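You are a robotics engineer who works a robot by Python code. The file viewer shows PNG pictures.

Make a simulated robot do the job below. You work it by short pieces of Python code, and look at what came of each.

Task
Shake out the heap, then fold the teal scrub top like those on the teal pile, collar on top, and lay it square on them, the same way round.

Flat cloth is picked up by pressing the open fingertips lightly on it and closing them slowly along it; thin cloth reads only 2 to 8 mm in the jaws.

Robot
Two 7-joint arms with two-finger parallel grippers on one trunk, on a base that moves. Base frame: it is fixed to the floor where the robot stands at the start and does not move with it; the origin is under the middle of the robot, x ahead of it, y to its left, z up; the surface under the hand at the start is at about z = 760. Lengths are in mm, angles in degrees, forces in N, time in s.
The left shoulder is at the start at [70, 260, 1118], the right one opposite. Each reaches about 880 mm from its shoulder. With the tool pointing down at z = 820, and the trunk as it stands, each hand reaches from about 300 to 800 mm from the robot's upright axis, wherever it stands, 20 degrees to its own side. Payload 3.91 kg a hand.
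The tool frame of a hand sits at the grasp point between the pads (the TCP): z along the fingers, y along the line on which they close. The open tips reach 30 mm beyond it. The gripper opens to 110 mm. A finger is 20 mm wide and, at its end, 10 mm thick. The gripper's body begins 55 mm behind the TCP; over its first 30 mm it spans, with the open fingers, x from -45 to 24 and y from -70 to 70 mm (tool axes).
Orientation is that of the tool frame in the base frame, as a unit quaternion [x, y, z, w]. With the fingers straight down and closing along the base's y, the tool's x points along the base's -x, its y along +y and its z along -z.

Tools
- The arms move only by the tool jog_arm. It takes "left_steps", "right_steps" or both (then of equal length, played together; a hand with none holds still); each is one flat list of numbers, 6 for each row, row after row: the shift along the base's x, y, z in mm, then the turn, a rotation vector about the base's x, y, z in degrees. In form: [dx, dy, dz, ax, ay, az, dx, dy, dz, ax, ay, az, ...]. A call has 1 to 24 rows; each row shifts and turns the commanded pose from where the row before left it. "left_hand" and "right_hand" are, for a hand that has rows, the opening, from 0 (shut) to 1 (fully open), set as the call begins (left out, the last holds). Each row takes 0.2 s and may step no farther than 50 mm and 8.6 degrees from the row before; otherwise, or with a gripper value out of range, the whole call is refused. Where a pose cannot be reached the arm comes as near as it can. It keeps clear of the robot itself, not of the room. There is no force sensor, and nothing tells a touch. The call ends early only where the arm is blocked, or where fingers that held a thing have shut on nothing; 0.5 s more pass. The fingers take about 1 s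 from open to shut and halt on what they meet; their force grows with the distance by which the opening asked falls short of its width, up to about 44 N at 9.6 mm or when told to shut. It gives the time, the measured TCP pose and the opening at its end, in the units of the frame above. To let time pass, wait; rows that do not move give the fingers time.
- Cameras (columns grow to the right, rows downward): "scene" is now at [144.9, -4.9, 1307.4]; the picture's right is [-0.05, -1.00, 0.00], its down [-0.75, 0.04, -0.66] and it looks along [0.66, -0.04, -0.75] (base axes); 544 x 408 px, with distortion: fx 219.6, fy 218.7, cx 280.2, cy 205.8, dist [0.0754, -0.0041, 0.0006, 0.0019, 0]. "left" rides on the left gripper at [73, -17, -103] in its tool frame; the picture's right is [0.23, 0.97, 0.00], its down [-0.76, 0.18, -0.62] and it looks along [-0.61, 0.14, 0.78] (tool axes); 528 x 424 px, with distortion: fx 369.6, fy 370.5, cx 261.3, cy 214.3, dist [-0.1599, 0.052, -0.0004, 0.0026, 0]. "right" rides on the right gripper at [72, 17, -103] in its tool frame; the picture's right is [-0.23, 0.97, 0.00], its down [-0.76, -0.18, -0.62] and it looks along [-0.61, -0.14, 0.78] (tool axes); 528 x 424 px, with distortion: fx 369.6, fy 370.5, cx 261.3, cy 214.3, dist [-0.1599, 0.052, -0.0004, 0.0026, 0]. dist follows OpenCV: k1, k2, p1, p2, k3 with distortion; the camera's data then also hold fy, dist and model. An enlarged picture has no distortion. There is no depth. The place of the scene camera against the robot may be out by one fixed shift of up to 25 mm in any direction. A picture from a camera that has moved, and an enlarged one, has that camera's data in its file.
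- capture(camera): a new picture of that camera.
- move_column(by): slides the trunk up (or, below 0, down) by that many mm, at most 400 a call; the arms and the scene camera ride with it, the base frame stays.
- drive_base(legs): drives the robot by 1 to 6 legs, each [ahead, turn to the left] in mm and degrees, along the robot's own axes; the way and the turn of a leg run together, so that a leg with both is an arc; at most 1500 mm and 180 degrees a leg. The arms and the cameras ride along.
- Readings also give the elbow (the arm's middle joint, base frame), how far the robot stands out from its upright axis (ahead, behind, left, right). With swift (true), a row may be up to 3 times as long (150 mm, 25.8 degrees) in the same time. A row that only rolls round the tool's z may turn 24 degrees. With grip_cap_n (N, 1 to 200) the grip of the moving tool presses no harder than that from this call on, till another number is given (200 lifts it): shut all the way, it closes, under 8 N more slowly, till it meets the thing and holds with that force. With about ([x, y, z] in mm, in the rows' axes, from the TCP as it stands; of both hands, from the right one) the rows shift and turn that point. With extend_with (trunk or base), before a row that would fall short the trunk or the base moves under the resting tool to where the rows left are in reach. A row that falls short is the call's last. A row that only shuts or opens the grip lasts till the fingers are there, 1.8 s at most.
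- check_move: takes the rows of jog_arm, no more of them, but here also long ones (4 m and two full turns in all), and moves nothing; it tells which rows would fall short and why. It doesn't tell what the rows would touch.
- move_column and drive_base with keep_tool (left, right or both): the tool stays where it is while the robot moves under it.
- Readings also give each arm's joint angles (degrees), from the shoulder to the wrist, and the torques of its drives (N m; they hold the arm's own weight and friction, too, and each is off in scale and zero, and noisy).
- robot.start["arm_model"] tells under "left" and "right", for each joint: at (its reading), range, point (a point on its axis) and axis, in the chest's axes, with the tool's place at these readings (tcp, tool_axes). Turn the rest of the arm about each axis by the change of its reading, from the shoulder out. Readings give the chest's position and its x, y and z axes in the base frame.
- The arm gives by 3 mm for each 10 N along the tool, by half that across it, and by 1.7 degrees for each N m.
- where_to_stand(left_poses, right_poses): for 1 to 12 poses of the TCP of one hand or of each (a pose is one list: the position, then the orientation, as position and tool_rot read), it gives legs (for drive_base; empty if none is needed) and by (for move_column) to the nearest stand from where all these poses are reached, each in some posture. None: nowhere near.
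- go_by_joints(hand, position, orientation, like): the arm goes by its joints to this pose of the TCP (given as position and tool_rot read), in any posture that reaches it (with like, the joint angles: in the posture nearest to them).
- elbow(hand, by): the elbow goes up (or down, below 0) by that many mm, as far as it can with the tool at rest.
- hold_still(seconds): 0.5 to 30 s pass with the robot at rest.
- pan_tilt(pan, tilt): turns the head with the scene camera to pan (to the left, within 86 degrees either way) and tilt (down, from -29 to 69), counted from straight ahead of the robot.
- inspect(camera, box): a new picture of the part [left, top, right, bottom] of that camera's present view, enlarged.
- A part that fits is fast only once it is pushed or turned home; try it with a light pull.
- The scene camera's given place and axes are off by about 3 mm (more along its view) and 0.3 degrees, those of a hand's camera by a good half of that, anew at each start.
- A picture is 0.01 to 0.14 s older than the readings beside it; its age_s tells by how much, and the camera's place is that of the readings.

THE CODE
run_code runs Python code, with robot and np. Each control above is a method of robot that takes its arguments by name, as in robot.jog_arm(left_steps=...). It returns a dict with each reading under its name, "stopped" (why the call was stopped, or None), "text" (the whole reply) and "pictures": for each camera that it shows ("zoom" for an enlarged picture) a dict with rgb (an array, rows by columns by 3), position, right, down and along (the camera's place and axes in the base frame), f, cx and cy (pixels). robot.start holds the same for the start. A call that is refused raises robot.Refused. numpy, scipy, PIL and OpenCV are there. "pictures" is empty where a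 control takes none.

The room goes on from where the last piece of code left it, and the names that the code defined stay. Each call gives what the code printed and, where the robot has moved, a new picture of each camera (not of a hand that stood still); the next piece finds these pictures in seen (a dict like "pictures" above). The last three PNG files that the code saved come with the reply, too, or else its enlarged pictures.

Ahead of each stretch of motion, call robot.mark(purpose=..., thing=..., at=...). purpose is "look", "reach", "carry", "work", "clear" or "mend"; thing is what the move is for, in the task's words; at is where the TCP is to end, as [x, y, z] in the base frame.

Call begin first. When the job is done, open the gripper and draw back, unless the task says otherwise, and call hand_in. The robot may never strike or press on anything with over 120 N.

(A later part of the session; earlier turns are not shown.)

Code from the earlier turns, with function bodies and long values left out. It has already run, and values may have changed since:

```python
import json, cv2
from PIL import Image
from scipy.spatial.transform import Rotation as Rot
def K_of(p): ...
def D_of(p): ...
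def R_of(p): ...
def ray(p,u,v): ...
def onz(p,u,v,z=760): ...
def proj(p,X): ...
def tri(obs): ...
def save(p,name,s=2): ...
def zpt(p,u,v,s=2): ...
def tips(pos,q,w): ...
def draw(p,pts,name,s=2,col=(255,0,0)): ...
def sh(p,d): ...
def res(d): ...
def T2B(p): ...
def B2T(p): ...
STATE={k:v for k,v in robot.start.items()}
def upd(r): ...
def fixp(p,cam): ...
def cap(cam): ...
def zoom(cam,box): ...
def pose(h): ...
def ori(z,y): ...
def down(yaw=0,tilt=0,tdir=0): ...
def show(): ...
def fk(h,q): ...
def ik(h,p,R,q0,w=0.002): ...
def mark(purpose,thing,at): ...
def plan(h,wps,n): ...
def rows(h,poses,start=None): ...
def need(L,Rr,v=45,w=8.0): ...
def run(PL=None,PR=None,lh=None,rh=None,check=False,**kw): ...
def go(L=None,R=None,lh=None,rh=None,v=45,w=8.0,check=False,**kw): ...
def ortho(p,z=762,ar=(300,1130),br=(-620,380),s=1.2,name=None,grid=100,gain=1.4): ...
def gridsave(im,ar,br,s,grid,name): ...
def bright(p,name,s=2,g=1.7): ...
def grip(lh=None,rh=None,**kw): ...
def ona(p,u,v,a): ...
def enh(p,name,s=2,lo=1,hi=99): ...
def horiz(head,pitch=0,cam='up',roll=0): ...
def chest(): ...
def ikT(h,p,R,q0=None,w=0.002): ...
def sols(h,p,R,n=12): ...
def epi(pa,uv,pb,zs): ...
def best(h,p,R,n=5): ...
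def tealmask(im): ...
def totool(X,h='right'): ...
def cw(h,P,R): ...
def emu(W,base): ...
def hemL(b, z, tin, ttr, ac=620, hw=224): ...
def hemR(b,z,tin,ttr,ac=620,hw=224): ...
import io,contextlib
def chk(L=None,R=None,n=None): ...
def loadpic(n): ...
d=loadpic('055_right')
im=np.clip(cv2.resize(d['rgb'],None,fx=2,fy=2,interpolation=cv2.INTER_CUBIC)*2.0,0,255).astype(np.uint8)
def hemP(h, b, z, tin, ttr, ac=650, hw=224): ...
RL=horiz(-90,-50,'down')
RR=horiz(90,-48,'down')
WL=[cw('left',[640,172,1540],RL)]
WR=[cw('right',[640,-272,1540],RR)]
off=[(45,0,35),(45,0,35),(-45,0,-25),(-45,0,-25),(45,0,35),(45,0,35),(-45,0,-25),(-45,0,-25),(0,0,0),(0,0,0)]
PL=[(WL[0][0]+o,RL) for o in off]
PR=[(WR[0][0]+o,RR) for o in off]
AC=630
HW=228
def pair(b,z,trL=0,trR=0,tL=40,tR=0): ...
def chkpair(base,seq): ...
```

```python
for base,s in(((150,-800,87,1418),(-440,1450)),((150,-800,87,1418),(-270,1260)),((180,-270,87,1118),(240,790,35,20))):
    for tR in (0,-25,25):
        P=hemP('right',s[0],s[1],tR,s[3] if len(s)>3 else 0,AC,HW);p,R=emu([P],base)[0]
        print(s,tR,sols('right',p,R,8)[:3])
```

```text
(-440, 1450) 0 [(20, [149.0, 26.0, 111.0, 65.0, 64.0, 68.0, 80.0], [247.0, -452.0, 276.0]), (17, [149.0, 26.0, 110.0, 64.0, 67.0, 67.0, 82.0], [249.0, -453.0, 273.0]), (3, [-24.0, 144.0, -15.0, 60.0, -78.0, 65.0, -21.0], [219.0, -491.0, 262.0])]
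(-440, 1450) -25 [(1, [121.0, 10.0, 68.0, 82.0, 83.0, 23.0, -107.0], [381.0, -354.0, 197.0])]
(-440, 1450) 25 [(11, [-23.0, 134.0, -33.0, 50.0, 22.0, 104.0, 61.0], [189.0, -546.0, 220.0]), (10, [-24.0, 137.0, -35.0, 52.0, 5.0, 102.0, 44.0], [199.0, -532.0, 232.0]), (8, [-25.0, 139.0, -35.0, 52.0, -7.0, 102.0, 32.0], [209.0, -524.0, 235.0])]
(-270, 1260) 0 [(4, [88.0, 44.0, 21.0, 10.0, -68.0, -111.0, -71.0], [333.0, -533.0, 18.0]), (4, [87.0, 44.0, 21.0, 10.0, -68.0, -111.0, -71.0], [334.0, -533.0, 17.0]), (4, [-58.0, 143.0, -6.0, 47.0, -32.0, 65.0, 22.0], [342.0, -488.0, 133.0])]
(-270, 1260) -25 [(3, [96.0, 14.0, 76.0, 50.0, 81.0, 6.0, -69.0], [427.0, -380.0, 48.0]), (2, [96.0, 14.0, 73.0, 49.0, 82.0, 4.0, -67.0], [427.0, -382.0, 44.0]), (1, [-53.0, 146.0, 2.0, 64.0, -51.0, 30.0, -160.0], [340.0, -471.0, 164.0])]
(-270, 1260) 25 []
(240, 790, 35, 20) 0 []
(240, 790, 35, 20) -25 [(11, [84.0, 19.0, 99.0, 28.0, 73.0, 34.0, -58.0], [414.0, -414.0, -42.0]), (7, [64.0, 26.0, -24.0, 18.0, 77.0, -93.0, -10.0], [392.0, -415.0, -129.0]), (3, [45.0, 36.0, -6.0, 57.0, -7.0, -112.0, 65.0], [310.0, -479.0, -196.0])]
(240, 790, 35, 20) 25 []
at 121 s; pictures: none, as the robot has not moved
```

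```python
def Rhand(b,z,head,pitch,roll=0): return cw('right',[AC+HW,b,z],horiz(head,pitch,'down',roll))
def Lhand(b,z,tr=0,t=40): return hemP('left',b,z,t,tr,AC,HW)
base=(150,-800,87,1418)
mid=lambda h,p:[cw('right',[610,-470,1530],horiz(h,p,'down'))]
for nm,W in dict(
  a=mid(60,-70)+emu([hemP('right',-440,1520,-30,0,AC,HW),hemP('right',-440,1450,-30,0,AC,HW),hemP('right',-270,1260,-30,-10,AC,HW)],base),
  b=mid(40,-40)+emu([Rhand(-440,1520,87,-30),Rhand(-440,1450,87,-35),Rhand(-270,1260,87,-50)],base),
  c=mid(50,-30)+emu([Rhand(-440,1520,110,-20),Rhand(-440,1450,110,-25),Rhand(-270,1260,110,-40)],base),
  ).items():
    print(nm,chk(R=W))
for s in((-440,1450,87,-35),(-270,1260,87,-50),(-270,1260,110,-40)):
    print(s,sols('right',*emu([Rhand(*s)],base)[0],10)[:3])
for s in((240,800,87,-60),(240,800,110,-60),(240,800,110,-50)):
    print(s,sols('right',*emu([Rhand(*s)],(180,-290,87,1218))[0],10)[:3])
```

```text
a right hand would fall short: row 8, 9, 10, 11, 12, 13, 14, 15, 16, 17, 18, 19, 20, 21, 22, 23, 24 (row 8: joint 1, 3, 5 at its end (1 is at the shoulder); short by 8.0 mm and 4.0 degrees; another posture of the arm reaches the last pose; with extend_with the robot looks for a place from which the rows are in reach)
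b right hand would fall short: row 9, 10, 11, 12 (row 9: joint 1, 5 at its end (1 is at the shoulder); short by 30.0 mm and 4.0 degrees; another posture of the arm reaches the last pose; with extend_with the robot looks for a place from which the rows are in reach)
c right hand would fall short: row 10, 11, 12 (row 10: joint 1, 5 at its end (1 is at the shoulder); short by 36.0 mm and 3.0 degrees; another posture of the arm reaches the last pose; with extend_with the robot looks for a place from which the rows are in reach)
(-440, 1450, 87, -35) [(30, [53.0, 117.0, -36.0, 100.0, -49.0, 21.0, 99.0], [-42.0, -605.0, 114.0]), (29, [57.0, 115.0, -35.0, 99.0, -55.0, 20.0, 97.0], [-37.0, -611.0, 99.0]), (19, [65.0, 110.0, -33.0, 98.0, -65.0, 16.0, 94.0], [-21.0, -622.0, 71.0])]
(-270, 1260, 87, -50) [(31, [-27.0, 116.0, -0.0, 82.0, -21.0, 17.0, 111.0], [173.0, -600.0, 134.0]), (14, [74.0, 78.0, -52.0, 73.0, -70.0, -5.0, 80.0], [175.0, -625.0, -11.0]), (14, [73.0, 78.0, -51.0, 73.0, -70.0, -5.0, 80.0], [176.0, -625.0, -12.0])]
(-270, 1260, 110, -40) [(26, [90.0, 80.0, -80.0, 62.0, -58.0, 26.0, 58.0], [168.0, -627.0, 5.0]), (14, [71.0, 76.0, -48.0, 57.0, -70.0, 18.0, 49.0], [182.0, -623.0, -18.0]), (12, [68.0, 76.0, -44.0, 56.0, -72.0, 17.0, 48.0], [184.0, -622.0, -21.0])]
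(240, 800, 87, -60) [(44, [56.0, 68.0, -74.0, 64.0, -40.0, -0.0, 82.0], [216.0, -599.0, -89.0]), (35, [48.0, 15.0, 58.0, 61.0, 49.0, -80.0, -108.0], [347.0, -386.0, -228.0]), (33, [41.0, 64.0, -44.0, 61.0, -51.0, -8.0, 70.0], [208.0, -591.0, -126.0])]
(240, 800, 110, -60) [(36, [60.0, 63.0, -75.0, 47.0, -48.0, 18.0, 53.0], [245.0, -584.0, -93.0]), (33, [58.0, 63.0, -71.0, 46.0, -51.0, 16.0, 50.0], [245.0, -583.0, -97.0]), (24, [52.0, 59.0, -50.0, 40.0, -60.0, 7.0, 38.0], [250.0, -574.0, -116.0])]
(240, 800, 110, -50) [(53, [57.0, 68.0, -85.0, 55.0, -27.0, 26.0, 64.0], [214.0, -600.0, -89.0]), (46, [49.0, 67.0, -66.0, 52.0, -38.0, 22.0, 54.0], [211.0, -596.0, -107.0]), (39, [44.0, 65.0, -53.0, 49.0, -45.0, 19.0, 47.0], [212.0, -591.0, -120.0])]
at 121 s; pictures: scene
```

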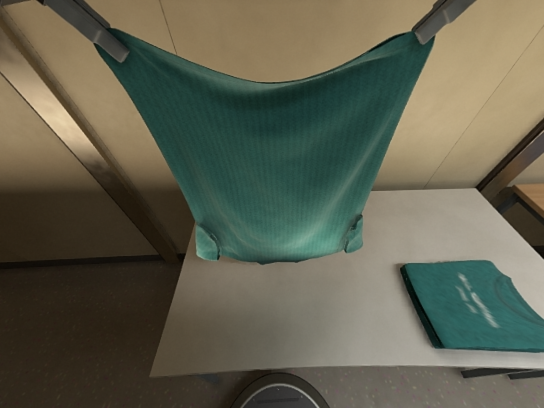

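```python
for nm,W in dict(
  a=[cw('right',[640,-330,1530],horiz(60,-5,'down'))]+emu([Rhand(-440,1520,110,0),Rhand(-440,1450,105,-20),Rhand(-270,1260,100,-45)],base),
  b=[cw('right',[620,-420,1530],horiz(45,0,'down'))]+emu([Rhand(-440,1520,100,-10),Rhand(-440,1450,100,-20),Rhand(-270,1260,100,-45)],base),
  c=[cw('right',[620,-420,1530],horiz(45,-10,'down',20))]+emu([Rhand(-440,1520,110,-15),Rhand(-440,1450,105,-25),Rhand(-270,1260,100,-45)],base),
  ).items():
    print(nm,chk(R=W))
print(chk(L=emu([Lhand(-440,1520),Lhand(-440,1450),Lhand(-270,1260)],base)))
```

```text
a every row is in reach
b every row is in reach
c every row is in reach
every row is in reach
at 121 s; pictures: scene
```

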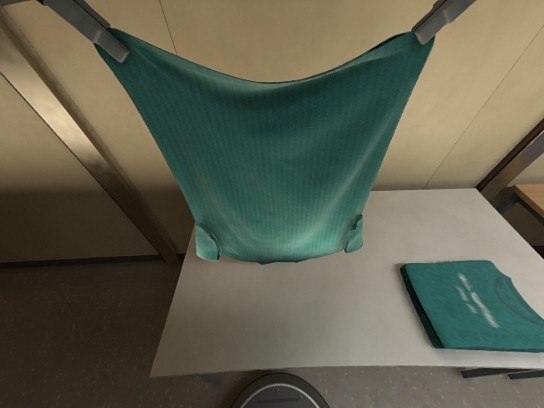

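```python
HW=224
WR=[cw('right',[620,-420,1545],horiz(45,-10,'down',10))]+emu([Rhand(-440,1545,112,-15)],base)
WL=[cw('left',[620,24,1545],horiz(-90,-50,'down'))]+emu([Lhand(-440,1545)],base)
go(L=WL,R=WR,check=True)
mark('carry','teal scrub top',[AC,-440,1545])
sA=cap('scene');zA=zoom('scene',[190,200,380,290])
go(L=WL,R=WR,v=35,w=7);show()
```

```text
16 rows; every row is in reach
left [ 477.6 -285.  1541.1] z [0.04, -0.64, -0.77] y [1.0, 0.06, 0.0] w 2.5 q [135.0, -9.1, -82.5, 81.2, -49.0, 30.4, 123.5] elb [ 430.5  125.8 1682. ]
right [ 498.5 -734.  1554.5] z [0.87, 0.42, -0.26] y [-0.43, 0.9, 0.0] w 2.7 q [59.1, 100.2, -10.3, 69.9, -78.4, 40.3, 62.4] elb [ 146.6 -681.8 1476. ]
t 127.1 base [108.2 -48.5] 0.8999999999999986 chest [ 105.3  -49.6 1418.1] trunk [-928.0, 12.0] head [-3.0, 48.6] stopped None
at 127 s; pictures: scene, right, left, 228_zoom.png
```

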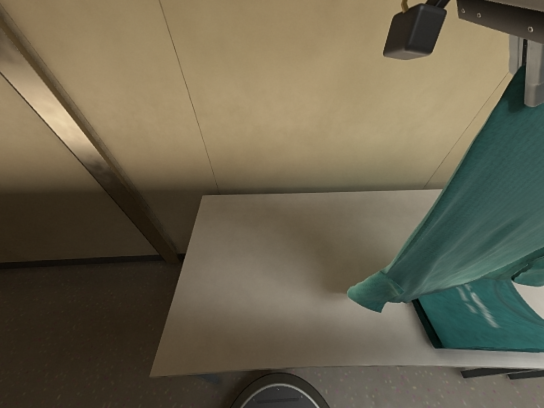

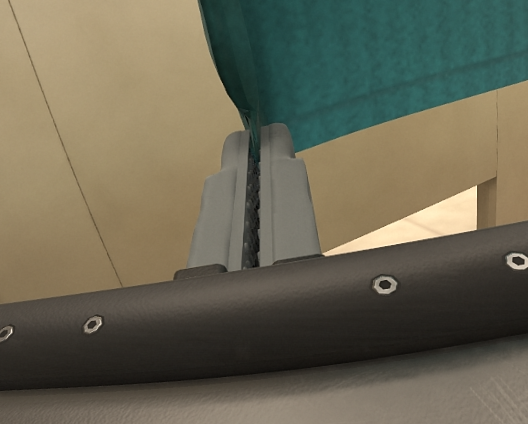

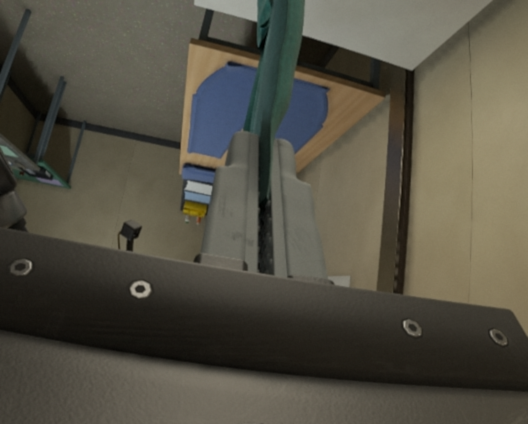

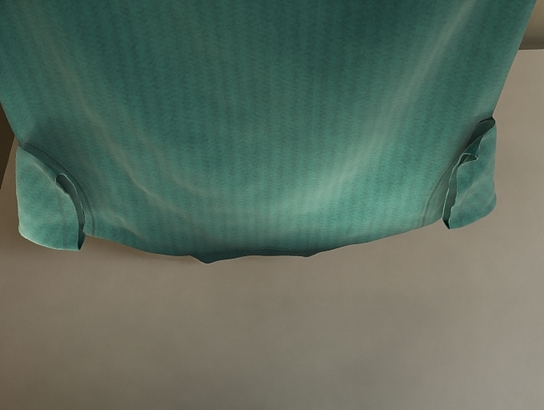

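```python
mark('carry','teal scrub top',[AC,-440,1545])
upd(robot.pan_tilt(pan=-42,tilt=55))
r=upd(robot.drive_base(legs=[[120,86],[-826,0]]));show();print(STATE['stands out'])
```

```text
left [ 380.  -451.6 1540.8] z [0.64, -0.03, -0.77] y [0.04, 1.0, -0.0] w 2.5 q [135.1, -9.1, -82.4, 81.3, -49.3, 30.2, 123.8] elb [ -33.6 -457.7 1682. ]
right [ 829.8 -478.2 1553.9] z [-0.33, 0.91, -0.26] y [-0.94, -0.34, 0.0] w 2.7 q [57.3, 100.5, -9.5, 69.4, -78.0, 41.3, 62.1] elb [ 739.7 -824.9 1478. ]
t 136.8 base [ 105.7 -800.9] 84.7 chest [ 107.  -797.4 1418.1] trunk [-928.0, 12.0] head [-41.9, 55.0] stopped None
[430.0, 280.0, 320.0, 830.0]
at 137 s; pictures: scene, right, left
```

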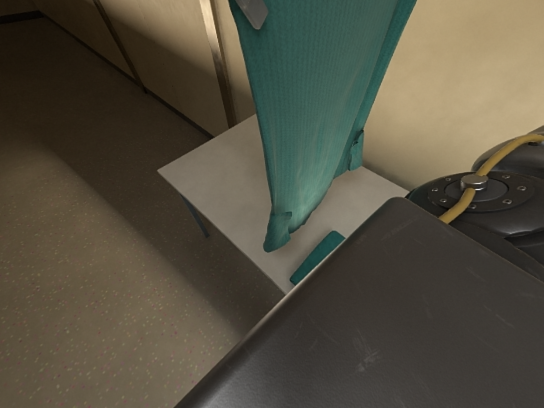

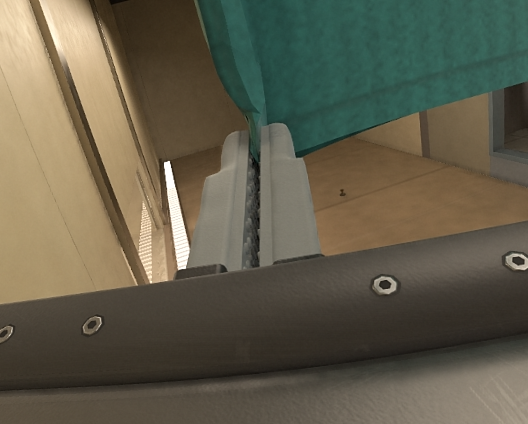

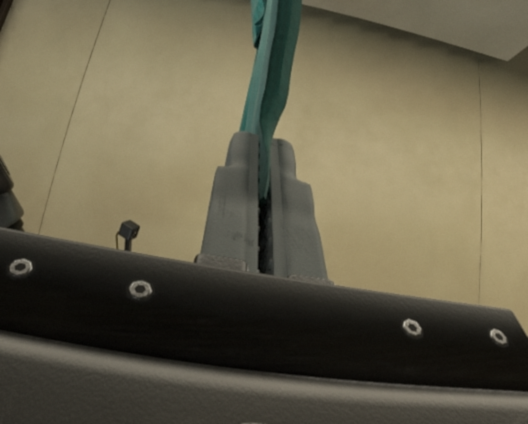

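```python
upd(robot.hold_still(seconds=1.0))
z1=zoom('scene',[240,115,400,265]);enh(z1,'a.png')
def onb(p,u,v,b):
    d=ray(p,u,v);o=np.array(p['position']);return o+d*(b-o[1])/d[1]
s4=cap('scene')
for uv in[(304,225),(318,206),(289,233),(272,212),(267,250),(335,178),(362,165),(362,132)]:print(uv,onb(s4,*uv,-460))
for uv in[(157,170),(290,281),(334,231)]:print(onz(s4,*uv,760),onz(s4,*uv,800))
```

```text
(304, 225) [ 550.9 -460.   862.6]
(318, 206) [ 629.7 -460.   909.5]
(289, 233) [ 459.8 -460.   922.9]
(272, 212) [ 383.9 -460.  1141.9]
(267, 250) [ 353.  -460.   957.2]
(335, 178) [ 708.6 -460.  1005.6]
(362, 165) [ 959.6 -460.   887.9]
(362, 132) [ 808.3 -460.  1146.5]
[341.  343.6 760. ] [333.1 295.2 800. ]
[ 378.  -543.7  760. ] [ 368.3 -550.3  800. ]
[ 667.8 -543.   760. ] [ 644.5 -549.7  800. ]
at 142 s; pictures: scene, a.png
```

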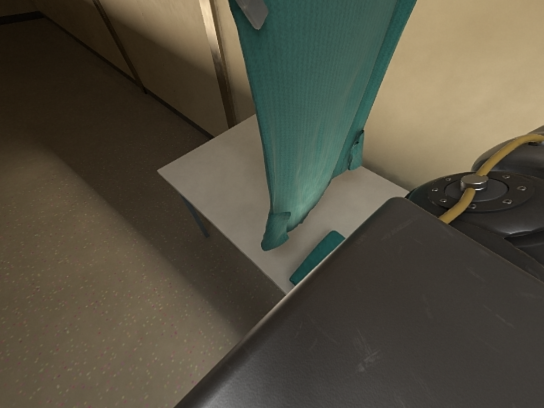

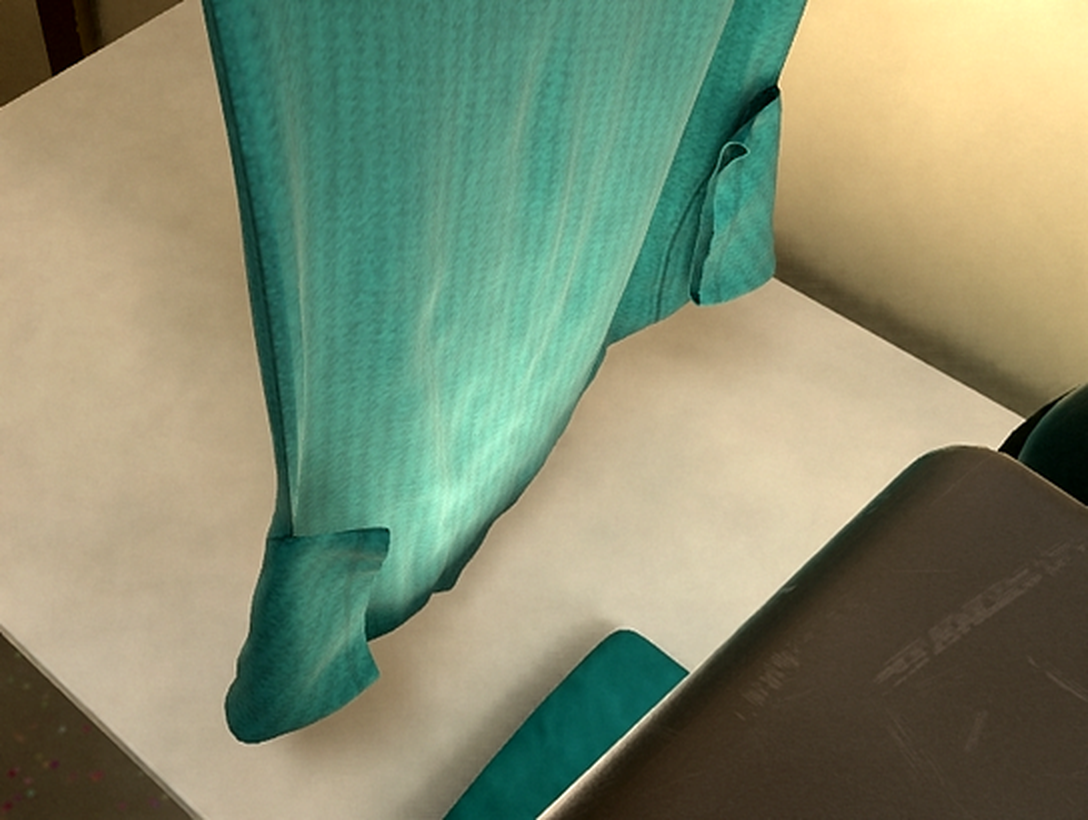

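```python
WL=[Lhand(-462,1450),Lhand(-400,1375),Lhand(-265,1255,5)]
WR=[Rhand(-462,1450,112,-22),Rhand(-400,1375,110,-30),Rhand(-265,1255,108,-40)]
go(L=WL,R=WR,check=True)
```

```text
11 rows; every row is in reach
at 143 s; pictures: scene
```

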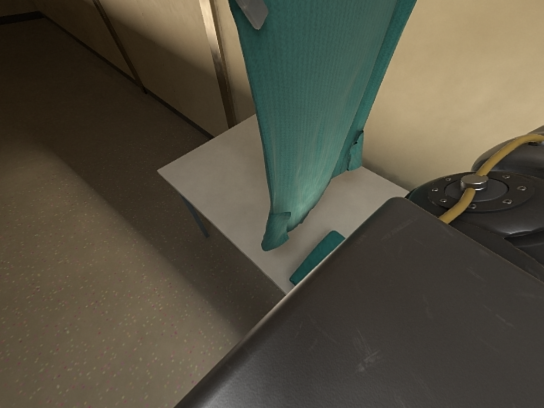

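```python
mark('work','lay the teal scrub top face down',[AC,220,800])
go(L=WL,R=WR,v=36);show()
enh(zoom('scene',[200,130,400,300]),'a.png')
```

```text
left [ 408.8 -266.9 1251.4] z [0.65, -0.06, -0.76] y [-0.0, 1.0, -0.08] w 2.5 q [101.5, -16.4, -107.1, 57.1, -34.9, 25.7, 99.0] elb [  20.8 -369.4 1480. ]
right [ 855.9 -272.5 1269.6] z [-0.24, 0.73, -0.64] y [-0.95, -0.31, 0.0] w 2.7 q [-52.0, 111.0, 22.5, 58.5, -9.6, 44.3, 90.7] elb [ 731.4 -653.3 1486. ]
t 146.2 base [ 105.8 -800.8] 84.7 chest [ 106.9 -799.9 1418.2] trunk [-928.0, 12.0] head [-41.9, 55.1] stopped None
at 146 s; pictures: scene, right, left, a.png
```

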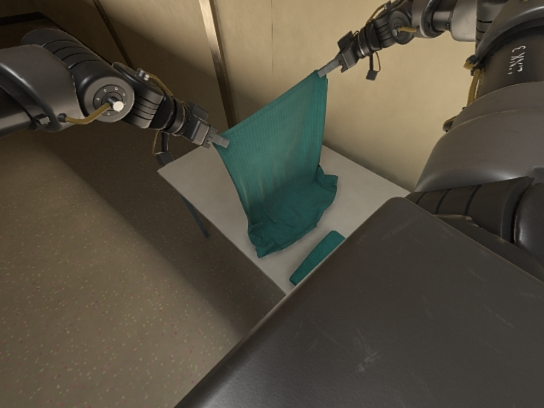

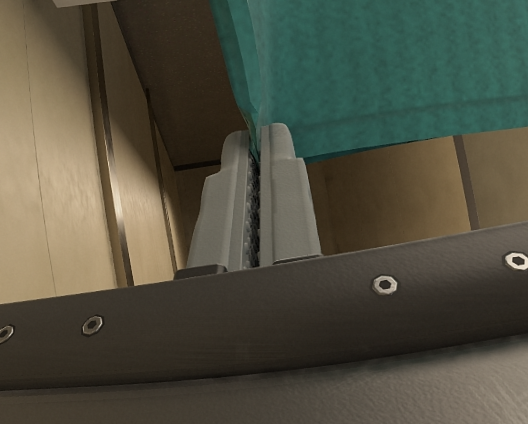

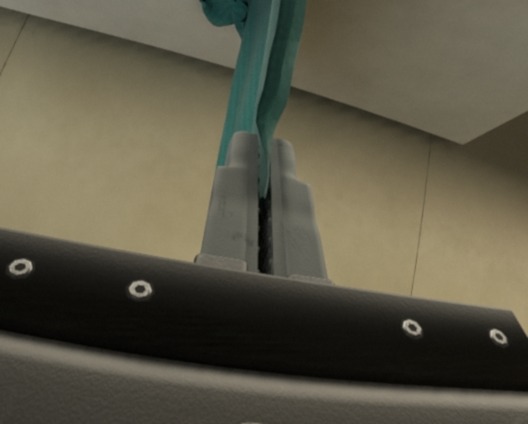

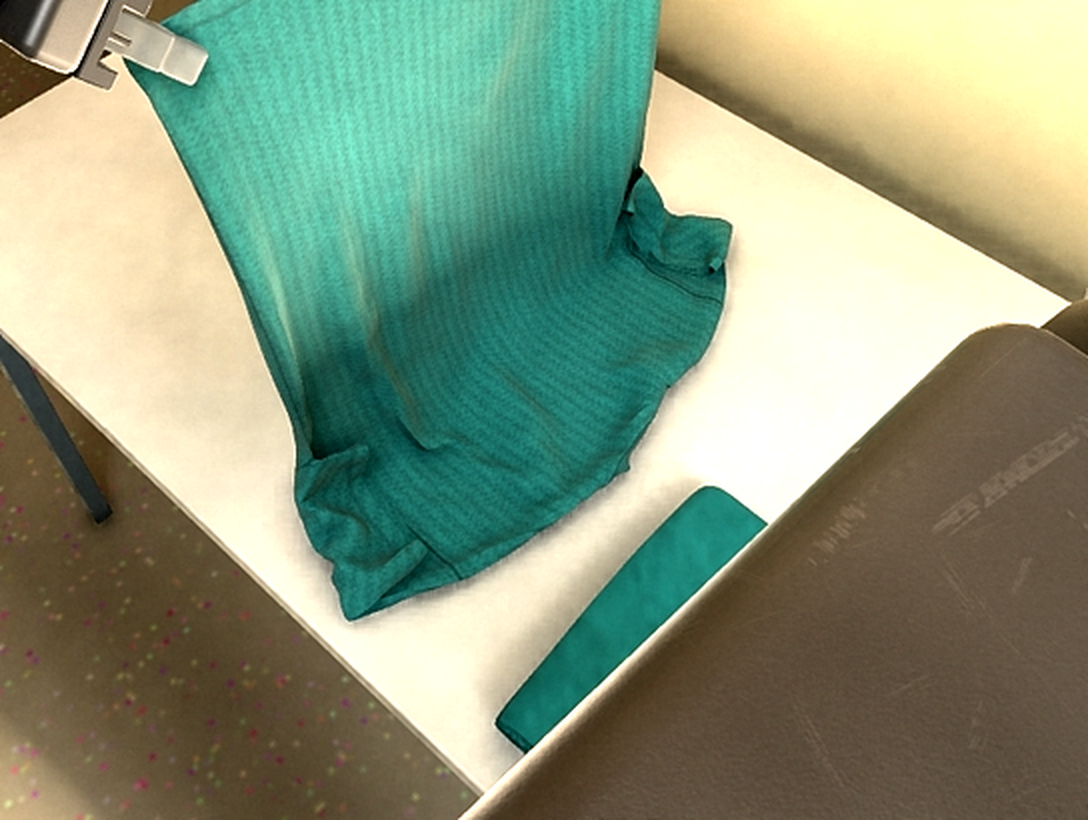

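```python
r=upd(robot.drive_base(legs=[[235,0]],keep_tool='both'));show()
r=upd(robot.move_column(by=-130,keep_tool='both'));show()
WL=[Lhand(-30,1025,20)];WR=[Rhand(-30,1025,112,-48)]
go(L=WL,R=WR,check=True)
ortho(cap('scene'),name='a.png')
```

```text
left [ 409.1 -268.2 1251.6] z [0.64, -0.07, -0.77] y [-0.0, 1.0, -0.09] w 2.5 q [103.3, -12.4, -102.7, 79.0, -36.0, 11.2, 108.9] elb [   5.  -280.4 1495. ]
right [ 856.1 -273.8 1270.1] z [-0.24, 0.73, -0.64] y [-0.95, -0.31, -0.0] w 2.7 q [-11.5, 98.8, 0.4, 73.0, -33.4, 36.7, 72.7] elb [ 755.9 -664.7 1469. ]
t 150.7 base [ 116.3 -718.7] 84.6 chest [ 114.3 -718.  1418. ] trunk [-928.0, 12.0] head [-41.9, 55.1] stopped None
left [ 409.1 -267.  1252.4] z [0.64, -0.07, -0.76] y [-0.0, 1.0, -0.09] w 2.5 q [115.8, -11.9, -95.4, 74.7, -42.0, 23.1, 113.1] elb [  -0.6 -306.5 1446. ]
right [ 855.8 -273.3 1271.1] z [-0.24, 0.73, -0.64] y [-0.95, -0.31, -0.0] w 2.7 q [-6.5, 109.8, 2.2, 69.0, -40.2, 45.6, 77.4] elb [ 737.4 -659.4 1415. ]
t 153.2 base [ 116.3 -718.8] 84.6 chest [ 114.4 -717.3 1290.2] trunk [-798.0, 142.0] head [-41.9, 55.1] stopped None
8 rows; left hand would fall short: row 5, 6, 7, 8 (row 5: joint 2 at its end (1 is at the shoulder); short by 16.0 mm and 1.0 degrees; no clear posture reaches the last pose from here; it does with the base 200.0 mm ahead and 0.0 to the left; with extend_with the robot looks for a place from which the rows are in reach)
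right hand would fall short: row 5, 6, 7, 8 (row 5: joint 1 at its end (1 is at the shoulder); short by 17.0 mm and 0.0 degrees; no clear posture reaches the last pose from here; it does with the base 200.0 mm ahead and 0.0 to the left; with extend_with the robot looks for a place from which the rows are in reach)
at 153 s; pictures: scene, a.png
```

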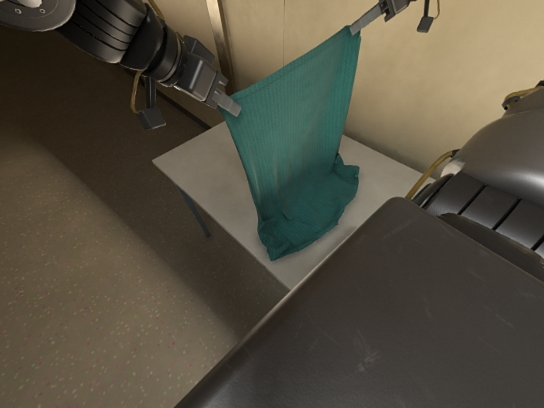

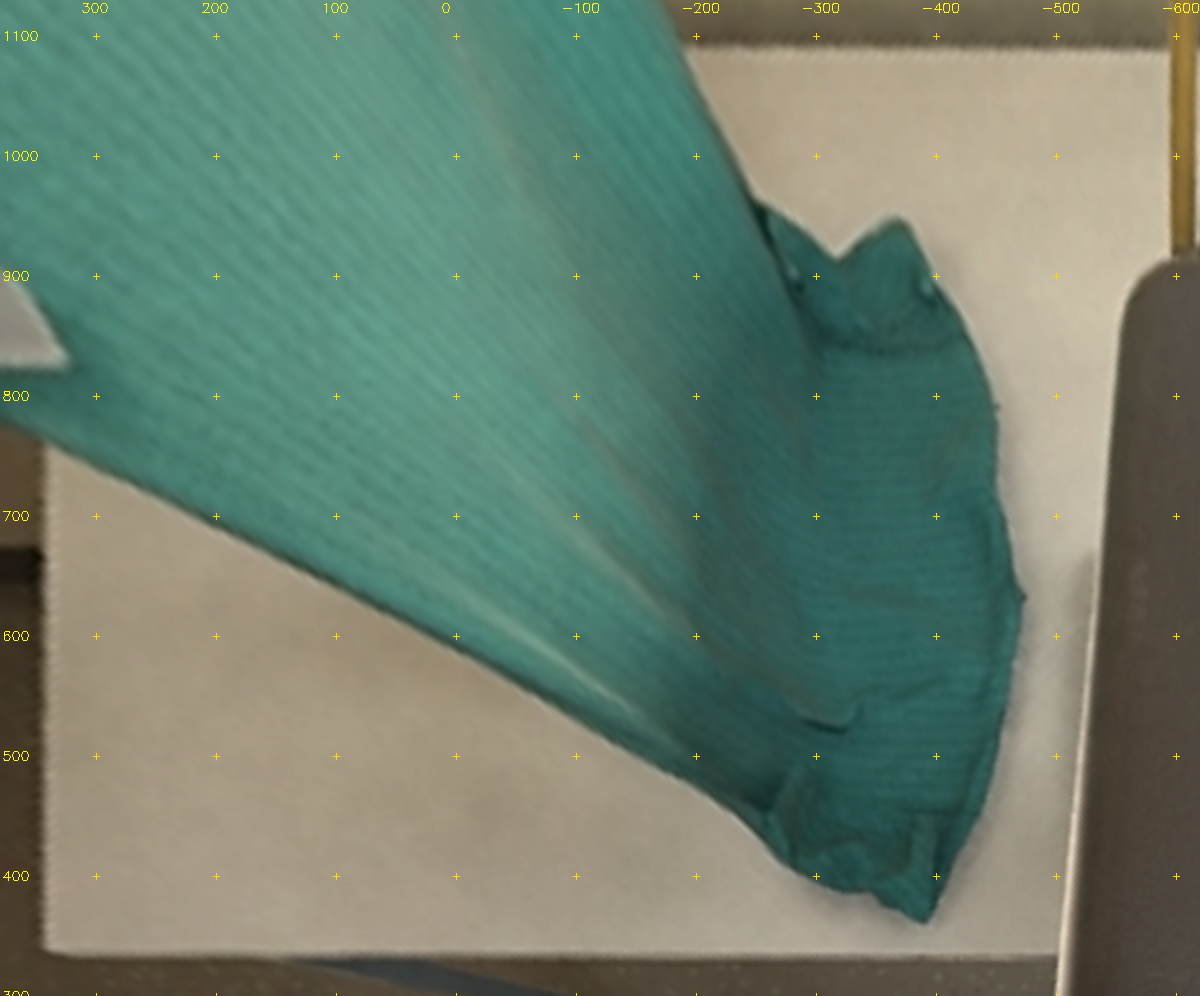

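```python
cur={h:pose(h) for h in('left','right')}
for base in((130,-570,85,1290),(150,-560,70,1290),(165,-520,68,1290)):
    print(base,chk(emu([cur['left']],base),emu([cur['right']],base)))
```

```text
(130, -570, 85, 1290) every row is in reach
(150, -560, 70, 1290) every row is in reach
(165, -520, 68, 1290) every row is in reach
at 154 s; pictures: scene
```

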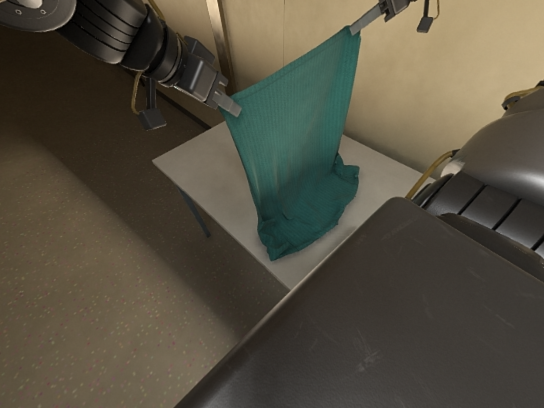

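```python
r=upd(robot.drive_base(legs=[[190,-8]],keep_tool='both'));print(r['text'][:300]);show()
WL=[Lhand(-30,1025,20)];WR=[Rhand(-30,1025,112,-48)]
go(L=WL,R=WR,check=True)
```

```text
t: 158.7
left_position: [482.7, -68.7, 1251.7]
left_tool_rot: [-0.218, 0.913, 0.033, 0.343]
left_gripper_width: 2.5
left_joint angles: [121.0, -6.2, -83.6, 114.7, -49.9, -1.0, 148.0]
left_joint torques: [12.86, 3.09, 9.77, -2.8, 0.79, -0.67, -0.09]
left_elbow: [91.0, -77.0, 1483.0]
right_position: [
left [ 408.4 -266.3 1251.7] z [0.64, -0.07, -0.76] y [0.0, 1.0, -0.09] w 2.5 q [121.0, -6.2, -83.6, 114.7, -49.9, -1.0, 148.0] elb [  49.9 -108.2 1483. ]
right [ 855.9 -271.2 1270.1] z [-0.24, 0.73, -0.64] y [-0.95, -0.31, 0.0] w 2.7 q [44.7, 107.7, -30.9, 91.3, -56.9, 40.7, 70.5] elb [ 757.4 -654.4 1377. ]
t 158.7 base [ 144.4 -531.1] 76.9 chest [ 145.  -528.9 1287.6] trunk [-798.0, 142.0] head [-41.9, 55.1] stopped None
8 rows; every row is in reach
at 159 s; pictures: scene
```

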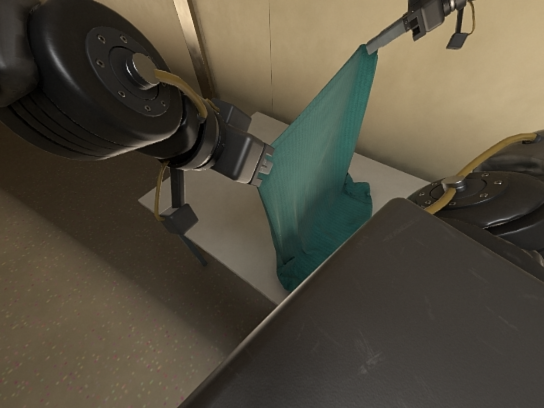

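```python
HW=227
WL=[Lhand(5,1030,20)];WR=[Rhand(5,1030,112,-48)]
go(L=WL,R=WR,check=True)
go(L=WL,R=WR,v=38);show()
r=upd(robot.drive_base(legs=[[240,-2]],keep_tool='both'));print(r['text'][:80]);show()
ortho(cap('scene'),name='a.png')
```

```text
8 rows; every row is in reach
left [ 406.6    1.8 1027.9] z [0.64, -0.26, -0.72] y [0.0, 0.94, -0.34] w 2.5 q [89.8, 0.4, -106.4, 66.0, -33.8, 26.7, 99.5] elb [  21.2  -39.7 1279. ]
right [ 859.4   -0.3 1046.7] z [-0.25, 0.62, -0.74] y [-0.93, -0.37, 0.0] w 2.7 q [84.5, 46.5, -78.8, 20.8, -67.7, 28.3, 32.8] elb [ 725. -305. 1268.]
t 163.3 base [ 144.4 -531.1] 76.9 chest [ 145.1 -530.7 1288.6] trunk [-798.0, 142.0] head [-41.9, 55.1] stopped None
t: 168.5
left_position: [368.0, 169.9, 1027.2]
left_tool_rot: [-0.256, 0.891, -0
left [ 405.3   -1.5 1027.2] z [0.64, -0.26, -0.72] y [0.0, 0.94, -0.34] w 2.5 q [87.1, 8.2, -102.3, 120.2, -36.1, -16.5, 123.8] elb [  47.6  206.2 1262. ]
right [ 857.9   -5.4 1046.1] z [-0.25, 0.62, -0.75] y [-0.93, -0.38, 0.0] w 2.7 q [25.3, 95.3, -40.6, 101.7, -35.7, 19.7, 69.1] elb [ 841.4 -389.  1311. ]
t 168.5 base [ 200.9 -301.5] 75.0 chest [ 202.8 -301.5 1287.5] trunk [-798.0, 142.0] head [-41.9, 55.1] stopped None
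at 169 s; pictures: scene, right, left, a.png
```

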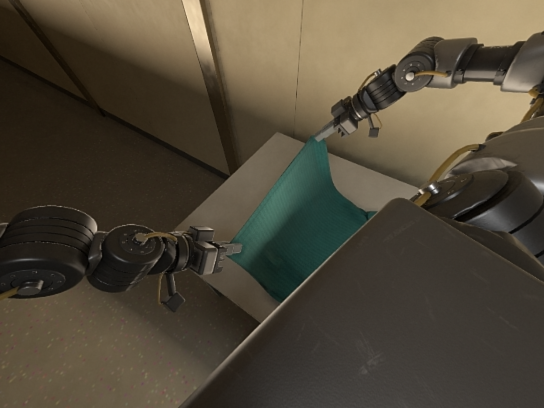

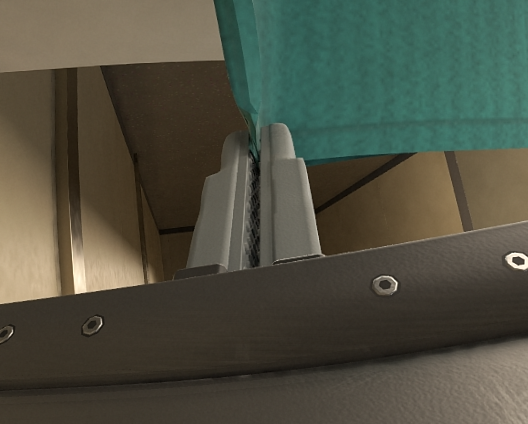

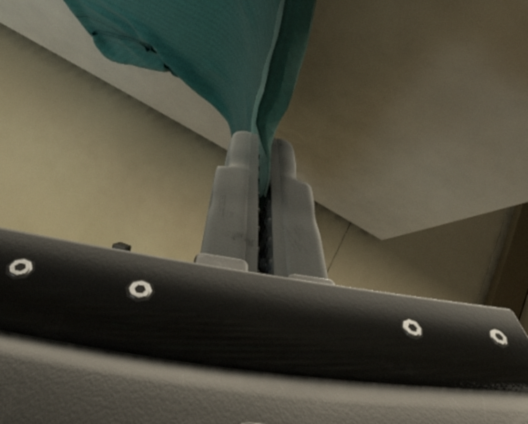

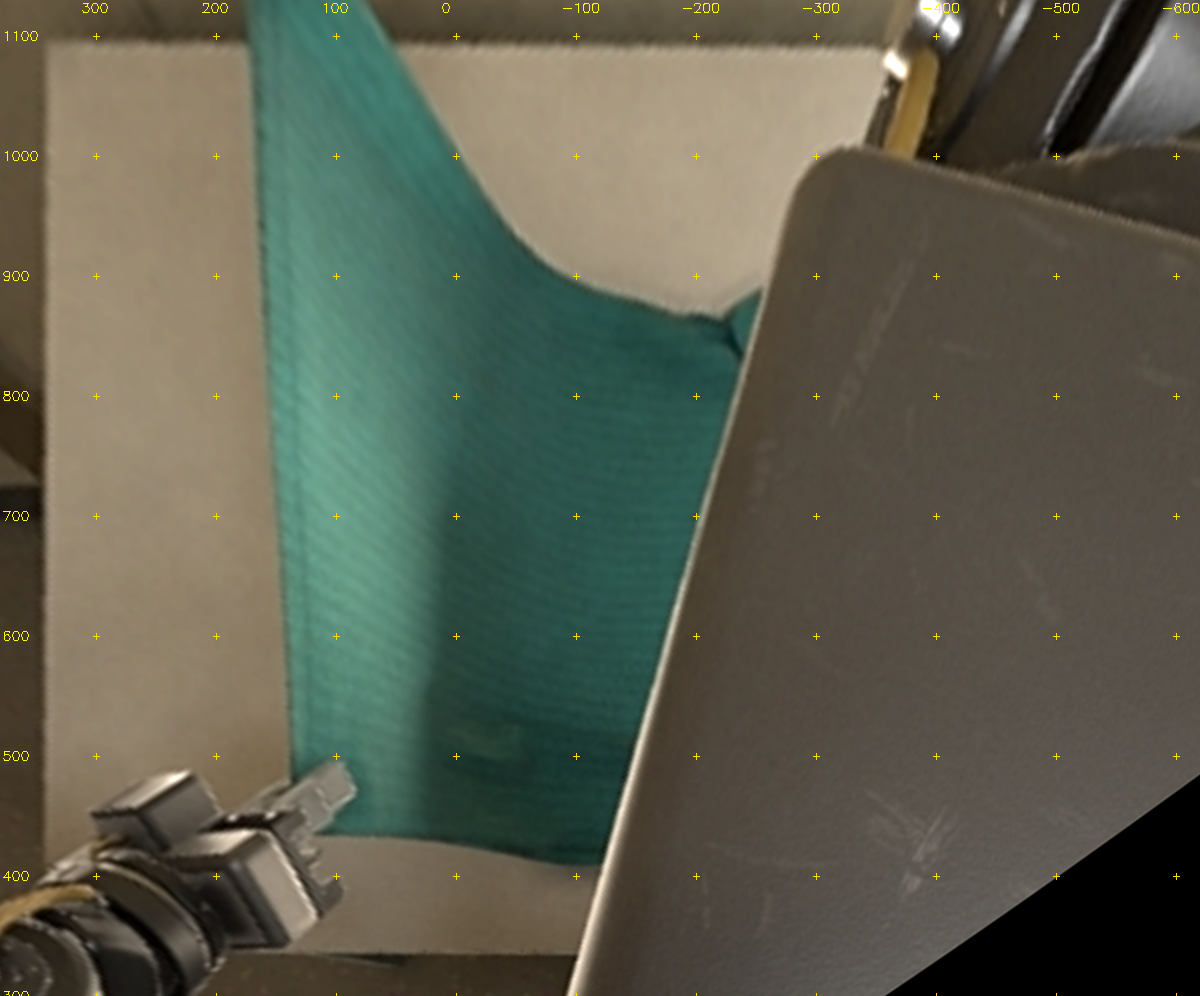

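```python
HW=229
base=(202,-301,75,1130)
for hd,pt in((125,-60),(140,-55),(112,-55)):
    WL=[pose('left'),Lhand(130,905,26,38),Lhand(205,822,30,35),Lhand(238,810,30,35)];WR=[pose('right'),Rhand(130,900,hd-5,pt+4),Rhand(205,805,hd,pt),Rhand(238,788,hd,pt)]
    print(hd,pt,chk(emu(WL,base),emu(WR,base)))
```

```text
125 -60 every row is in reach
140 -55 every row is in reach
112 -55 every row is in reach
at 169 s; pictures: scene
```

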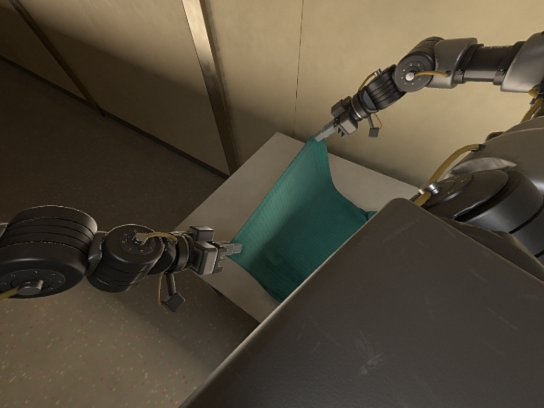

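```python
r=upd(robot.move_column(by=-155,keep_tool='both'));show()
hd,pt=140,-55
WL=[Lhand(130,905,26,38),Lhand(205,822,30,35),Lhand(238,810,30,35)];WR=[Rhand(130,900,hd-10,pt+4),Rhand(205,805,hd,pt),Rhand(238,788,hd,pt)]
go(L=WL,R=WR,check=True)
go(L=WL,R=WR,v=[40,35,20]);show()
ortho(cap('scene'),name='a.png')
```

```text
left [ 405.2   -1.9 1028.5] z [0.64, -0.26, -0.72] y [0.0, 0.94, -0.34] w 2.5 q [106.3, 9.4, -89.7, 124.1, -42.2, -1.7, 143.0] elb [  36.3  193.8 1240. ]
right [ 858.    -5.7 1046.5] z [-0.25, 0.62, -0.75] y [-0.93, -0.38, 0.0] w 2.7 q [22.3, 98.2, -8.5, 101.0, -61.9, 27.2, 73.8] elb [ 836.2 -393.2 1192. ]
t 171.8 base [ 200.8 -301.6] 75.0 chest [ 202.9 -301.6 1134.3] trunk [-643.0, 297.0] head [-41.9, 55.1] stopped None
9 rows; right hand would fall short: row 7, 8, 9 (row 7: joint 1 at its end (1 is at the shoulder); short by 33.0 mm and 3.0 degrees; another posture of the arm reaches the last pose; with extend_with the robot looks for a place from which the rows are in reach)
left [405.6 166.1 858.1] z [0.59, -0.38, -0.71] y [-0.0, 0.88, -0.47] w 2.5 q [88.0, 12.5, -104.0, 87.4, -36.0, 21.0, 107.0] elb [  18.8  210.8 1112. ]
right [860.3 154.9 879.9] z [-0.42, 0.44, -0.79] y [-0.72, -0.69, -0.0] w 2.7 q [-65.6, 129.6, 13.9, 67.4, 7.4, 47.8, 84.8] elb [ 811.6 -150.1 1208. ]
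t 174.9 base [ 200.8 -301.6] 75.0 chest [ 202.9 -301.5 1132.8] trunk [-643.0, 297.0] head [-41.9, 55.1] stopped None
at 175 s; pictures: scene, right, left, a.png
```

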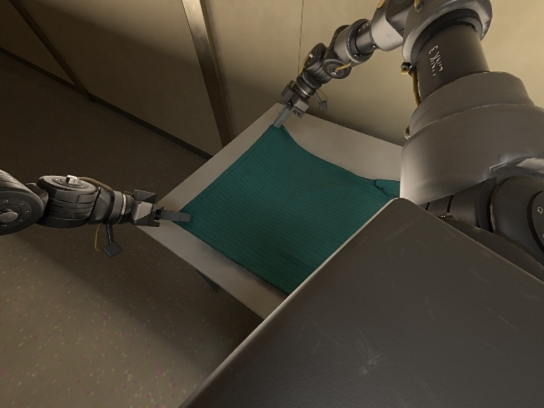

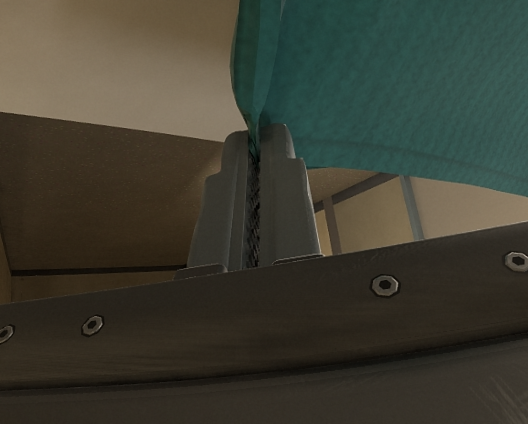

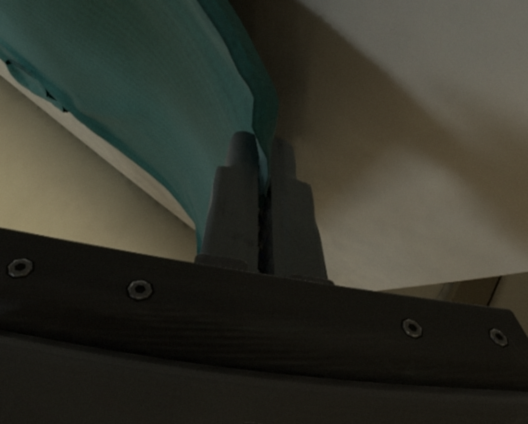

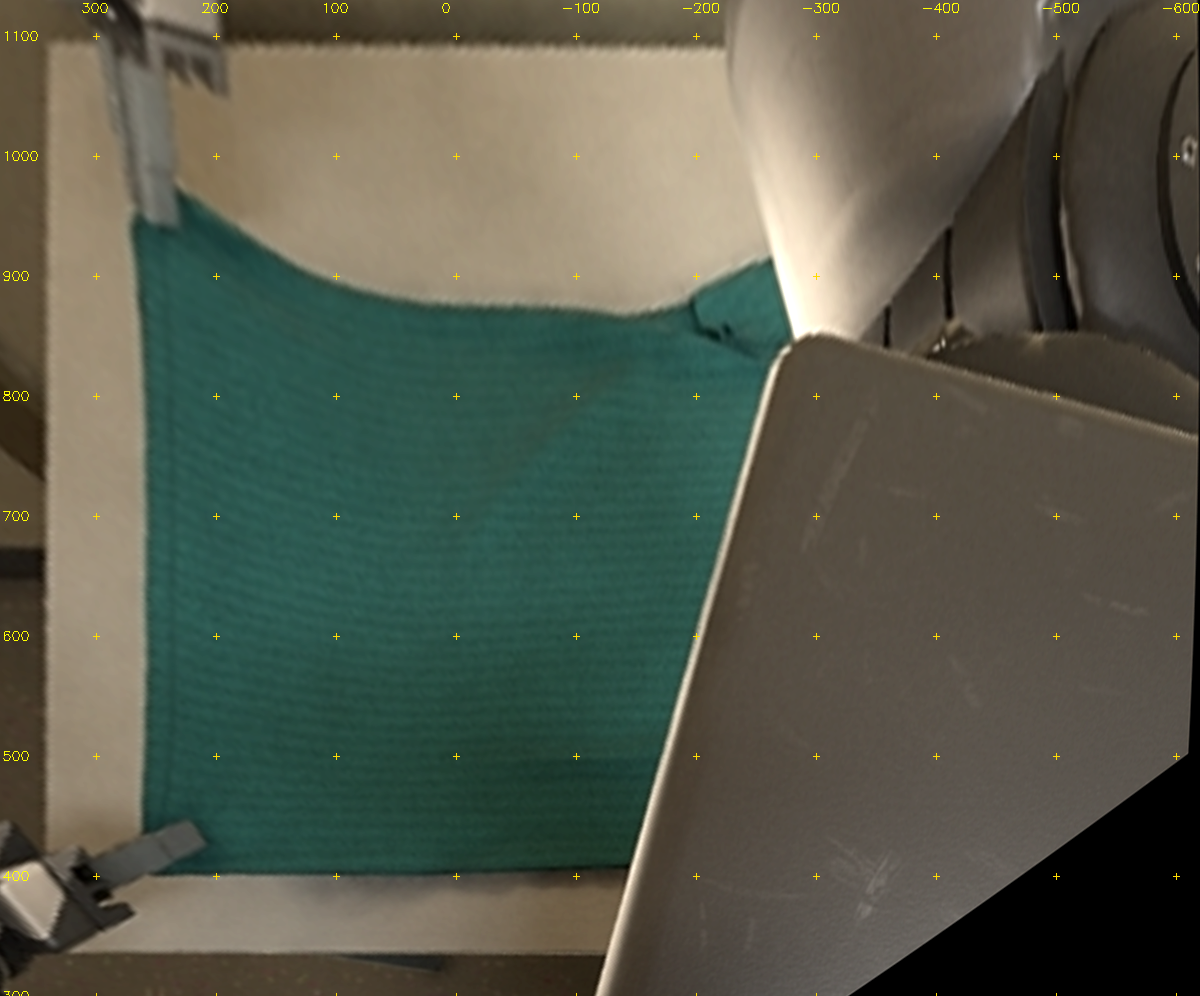

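```python
def ok(L=None,R=None,**kw):
    with contextlib.redirect_stdout(io.StringIO()) as f: r=go(L=L,R=R,check=True,**kw)
    good='every row is in reach' in r['text']
    if not good: print(f.getvalue())
    return good
r=upd(robot.elbow(hand='right',by=-170));print(r['text'][:120]);show()
WL=[Lhand(205,822,30,35),Lhand(238,810,30,35)];WR=[Rhand(205,805,hd,pt),Rhand(238,788,hd,pt)]
print(ok(WL,WR))
```

```text
t: 176.2
left_position: [297.6, 321.8, 858.2]
left_tool_rot: [-0.275, 0.884, -0.159, 0.344]
left_gripper_width: 2.5
left
left [405.7 165.9 858.2] z [0.59, -0.38, -0.71] y [-0.0, 0.88, -0.47] w 2.5 q [88.0, 12.6, -104.0, 87.4, -36.0, 21.0, 107.0] elb [  18.8  210.8 1112. ]
right [860.6 154.8 880. ] z [-0.42, 0.44, -0.79] y [-0.72, -0.69, -0.0] w 2.7 q [-66.1, 128.2, 18.5, 67.5, 0.9, 47.9, 80.4] elb [ 814.5 -155.8 1204. ]
t 176.2 base [ 200.8 -301.6] 75.0 chest [ 203.1 -301.8 1132.7] trunk [-643.0, 297.0] head [-41.9, 55.1] stopped None
3 rows; right hand would fall short: row 1, 2, 3 (row 1: joint 1 at its end (1 is at the shoulder); short by 34.0 mm and 3.0 degrees; another posture of the arm reaches the last pose; with extend_with the robot looks for a place from which the rows are in reach)

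False
at 176 s; pictures: scene
```

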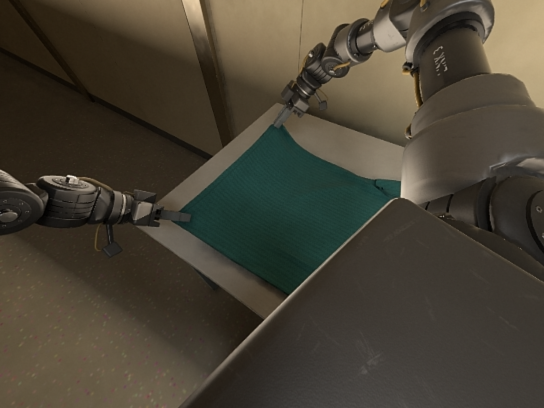

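```python
pR,RRc=pose('right');pL,RLc=pose('left')
WL=[Lhand(205,888,30,35)];WR=[cw('right',[AC+HW,205,868],RRc)]
if ok(WL,WR):
    go(L=WL,R=WR,v=25);r=upd(robot.move_column(by=-78));show()
    WL=[Lhand(240,810,30,35)];WR=[cw('right',[AC+HW,240,790],RRc)]
    if ok(WL,WR): go(L=WL,R=WR,v=18);show()
ortho(cap('scene'),name='a.png')
```

```text
2 rows; right hand would fall short: row 1, 2 (row 1: joint 1 at its end (1 is at the shoulder); short by 17.0 mm and 0.0 degrees; another posture of the arm reaches the last pose; with extend_with the robot looks for a place from which the rows are in reach)
at 176 s; pictures: scene, a.png
```

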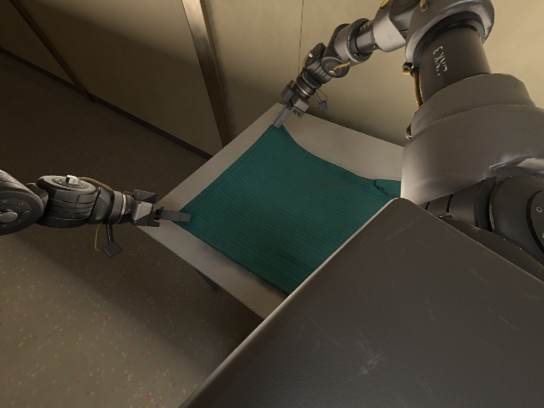

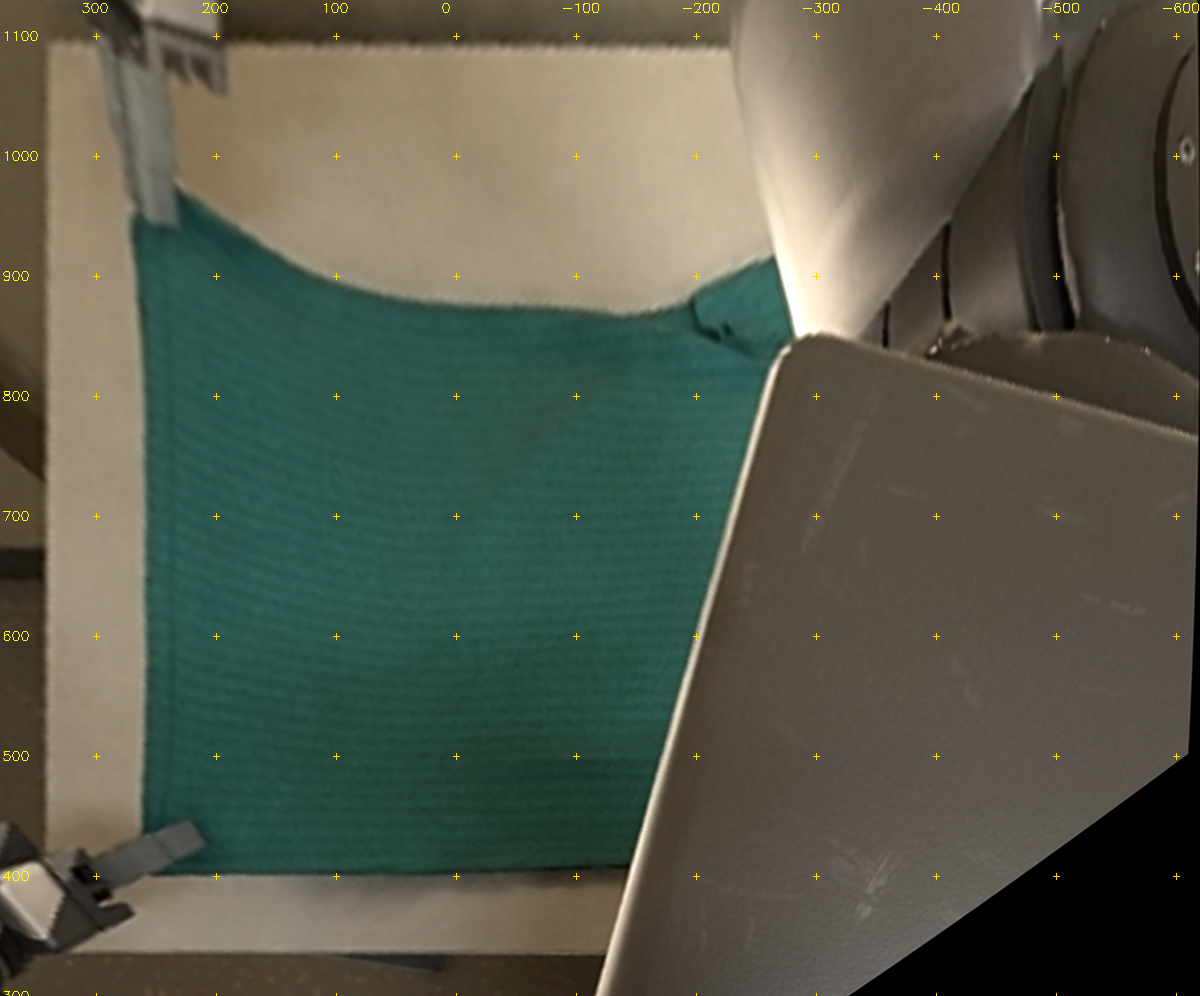

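```python
WL=[Lhand(172,888,30,35)];WR=[cw('right',[AC+HW-8,160,868],RRc)]
WL=[(WL[0][0]-[8,8,0],WL[0][1])]
if ok(WL,WR):
    go(L=WL,R=WR,v=25);r=upd(robot.move_column(by=-78))
    r=upd(robot.drive_base(legs=[[72,0]]));show()
ortho(cap('scene'),name='a.png')
```

```text
left [413.7 225.6 807.2] z [0.58, -0.41, -0.71] y [0.0, 0.87, -0.5] w 2.5 q [90.7, 14.1, -103.0, 89.9, -37.3, 23.9, 109.7] elb [  27.8  277.2 1051. ]
right [871.4 220.6 807.5] z [-0.42, 0.44, -0.79] y [-0.72, -0.69, -0.01] w 2.7 q [-65.0, 128.0, 19.9, 69.2, -2.1, 46.9, 79.3] elb [ 832.4  -93.6 1129. ]
t 180.4 base [ 221.  -238.8] 74.4 chest [ 220.1 -237.8 1053.7] trunk [-564.0, 376.0] head [-41.9, 55.1] stopped None
at 180 s; pictures: scene, right, left, a.png
```

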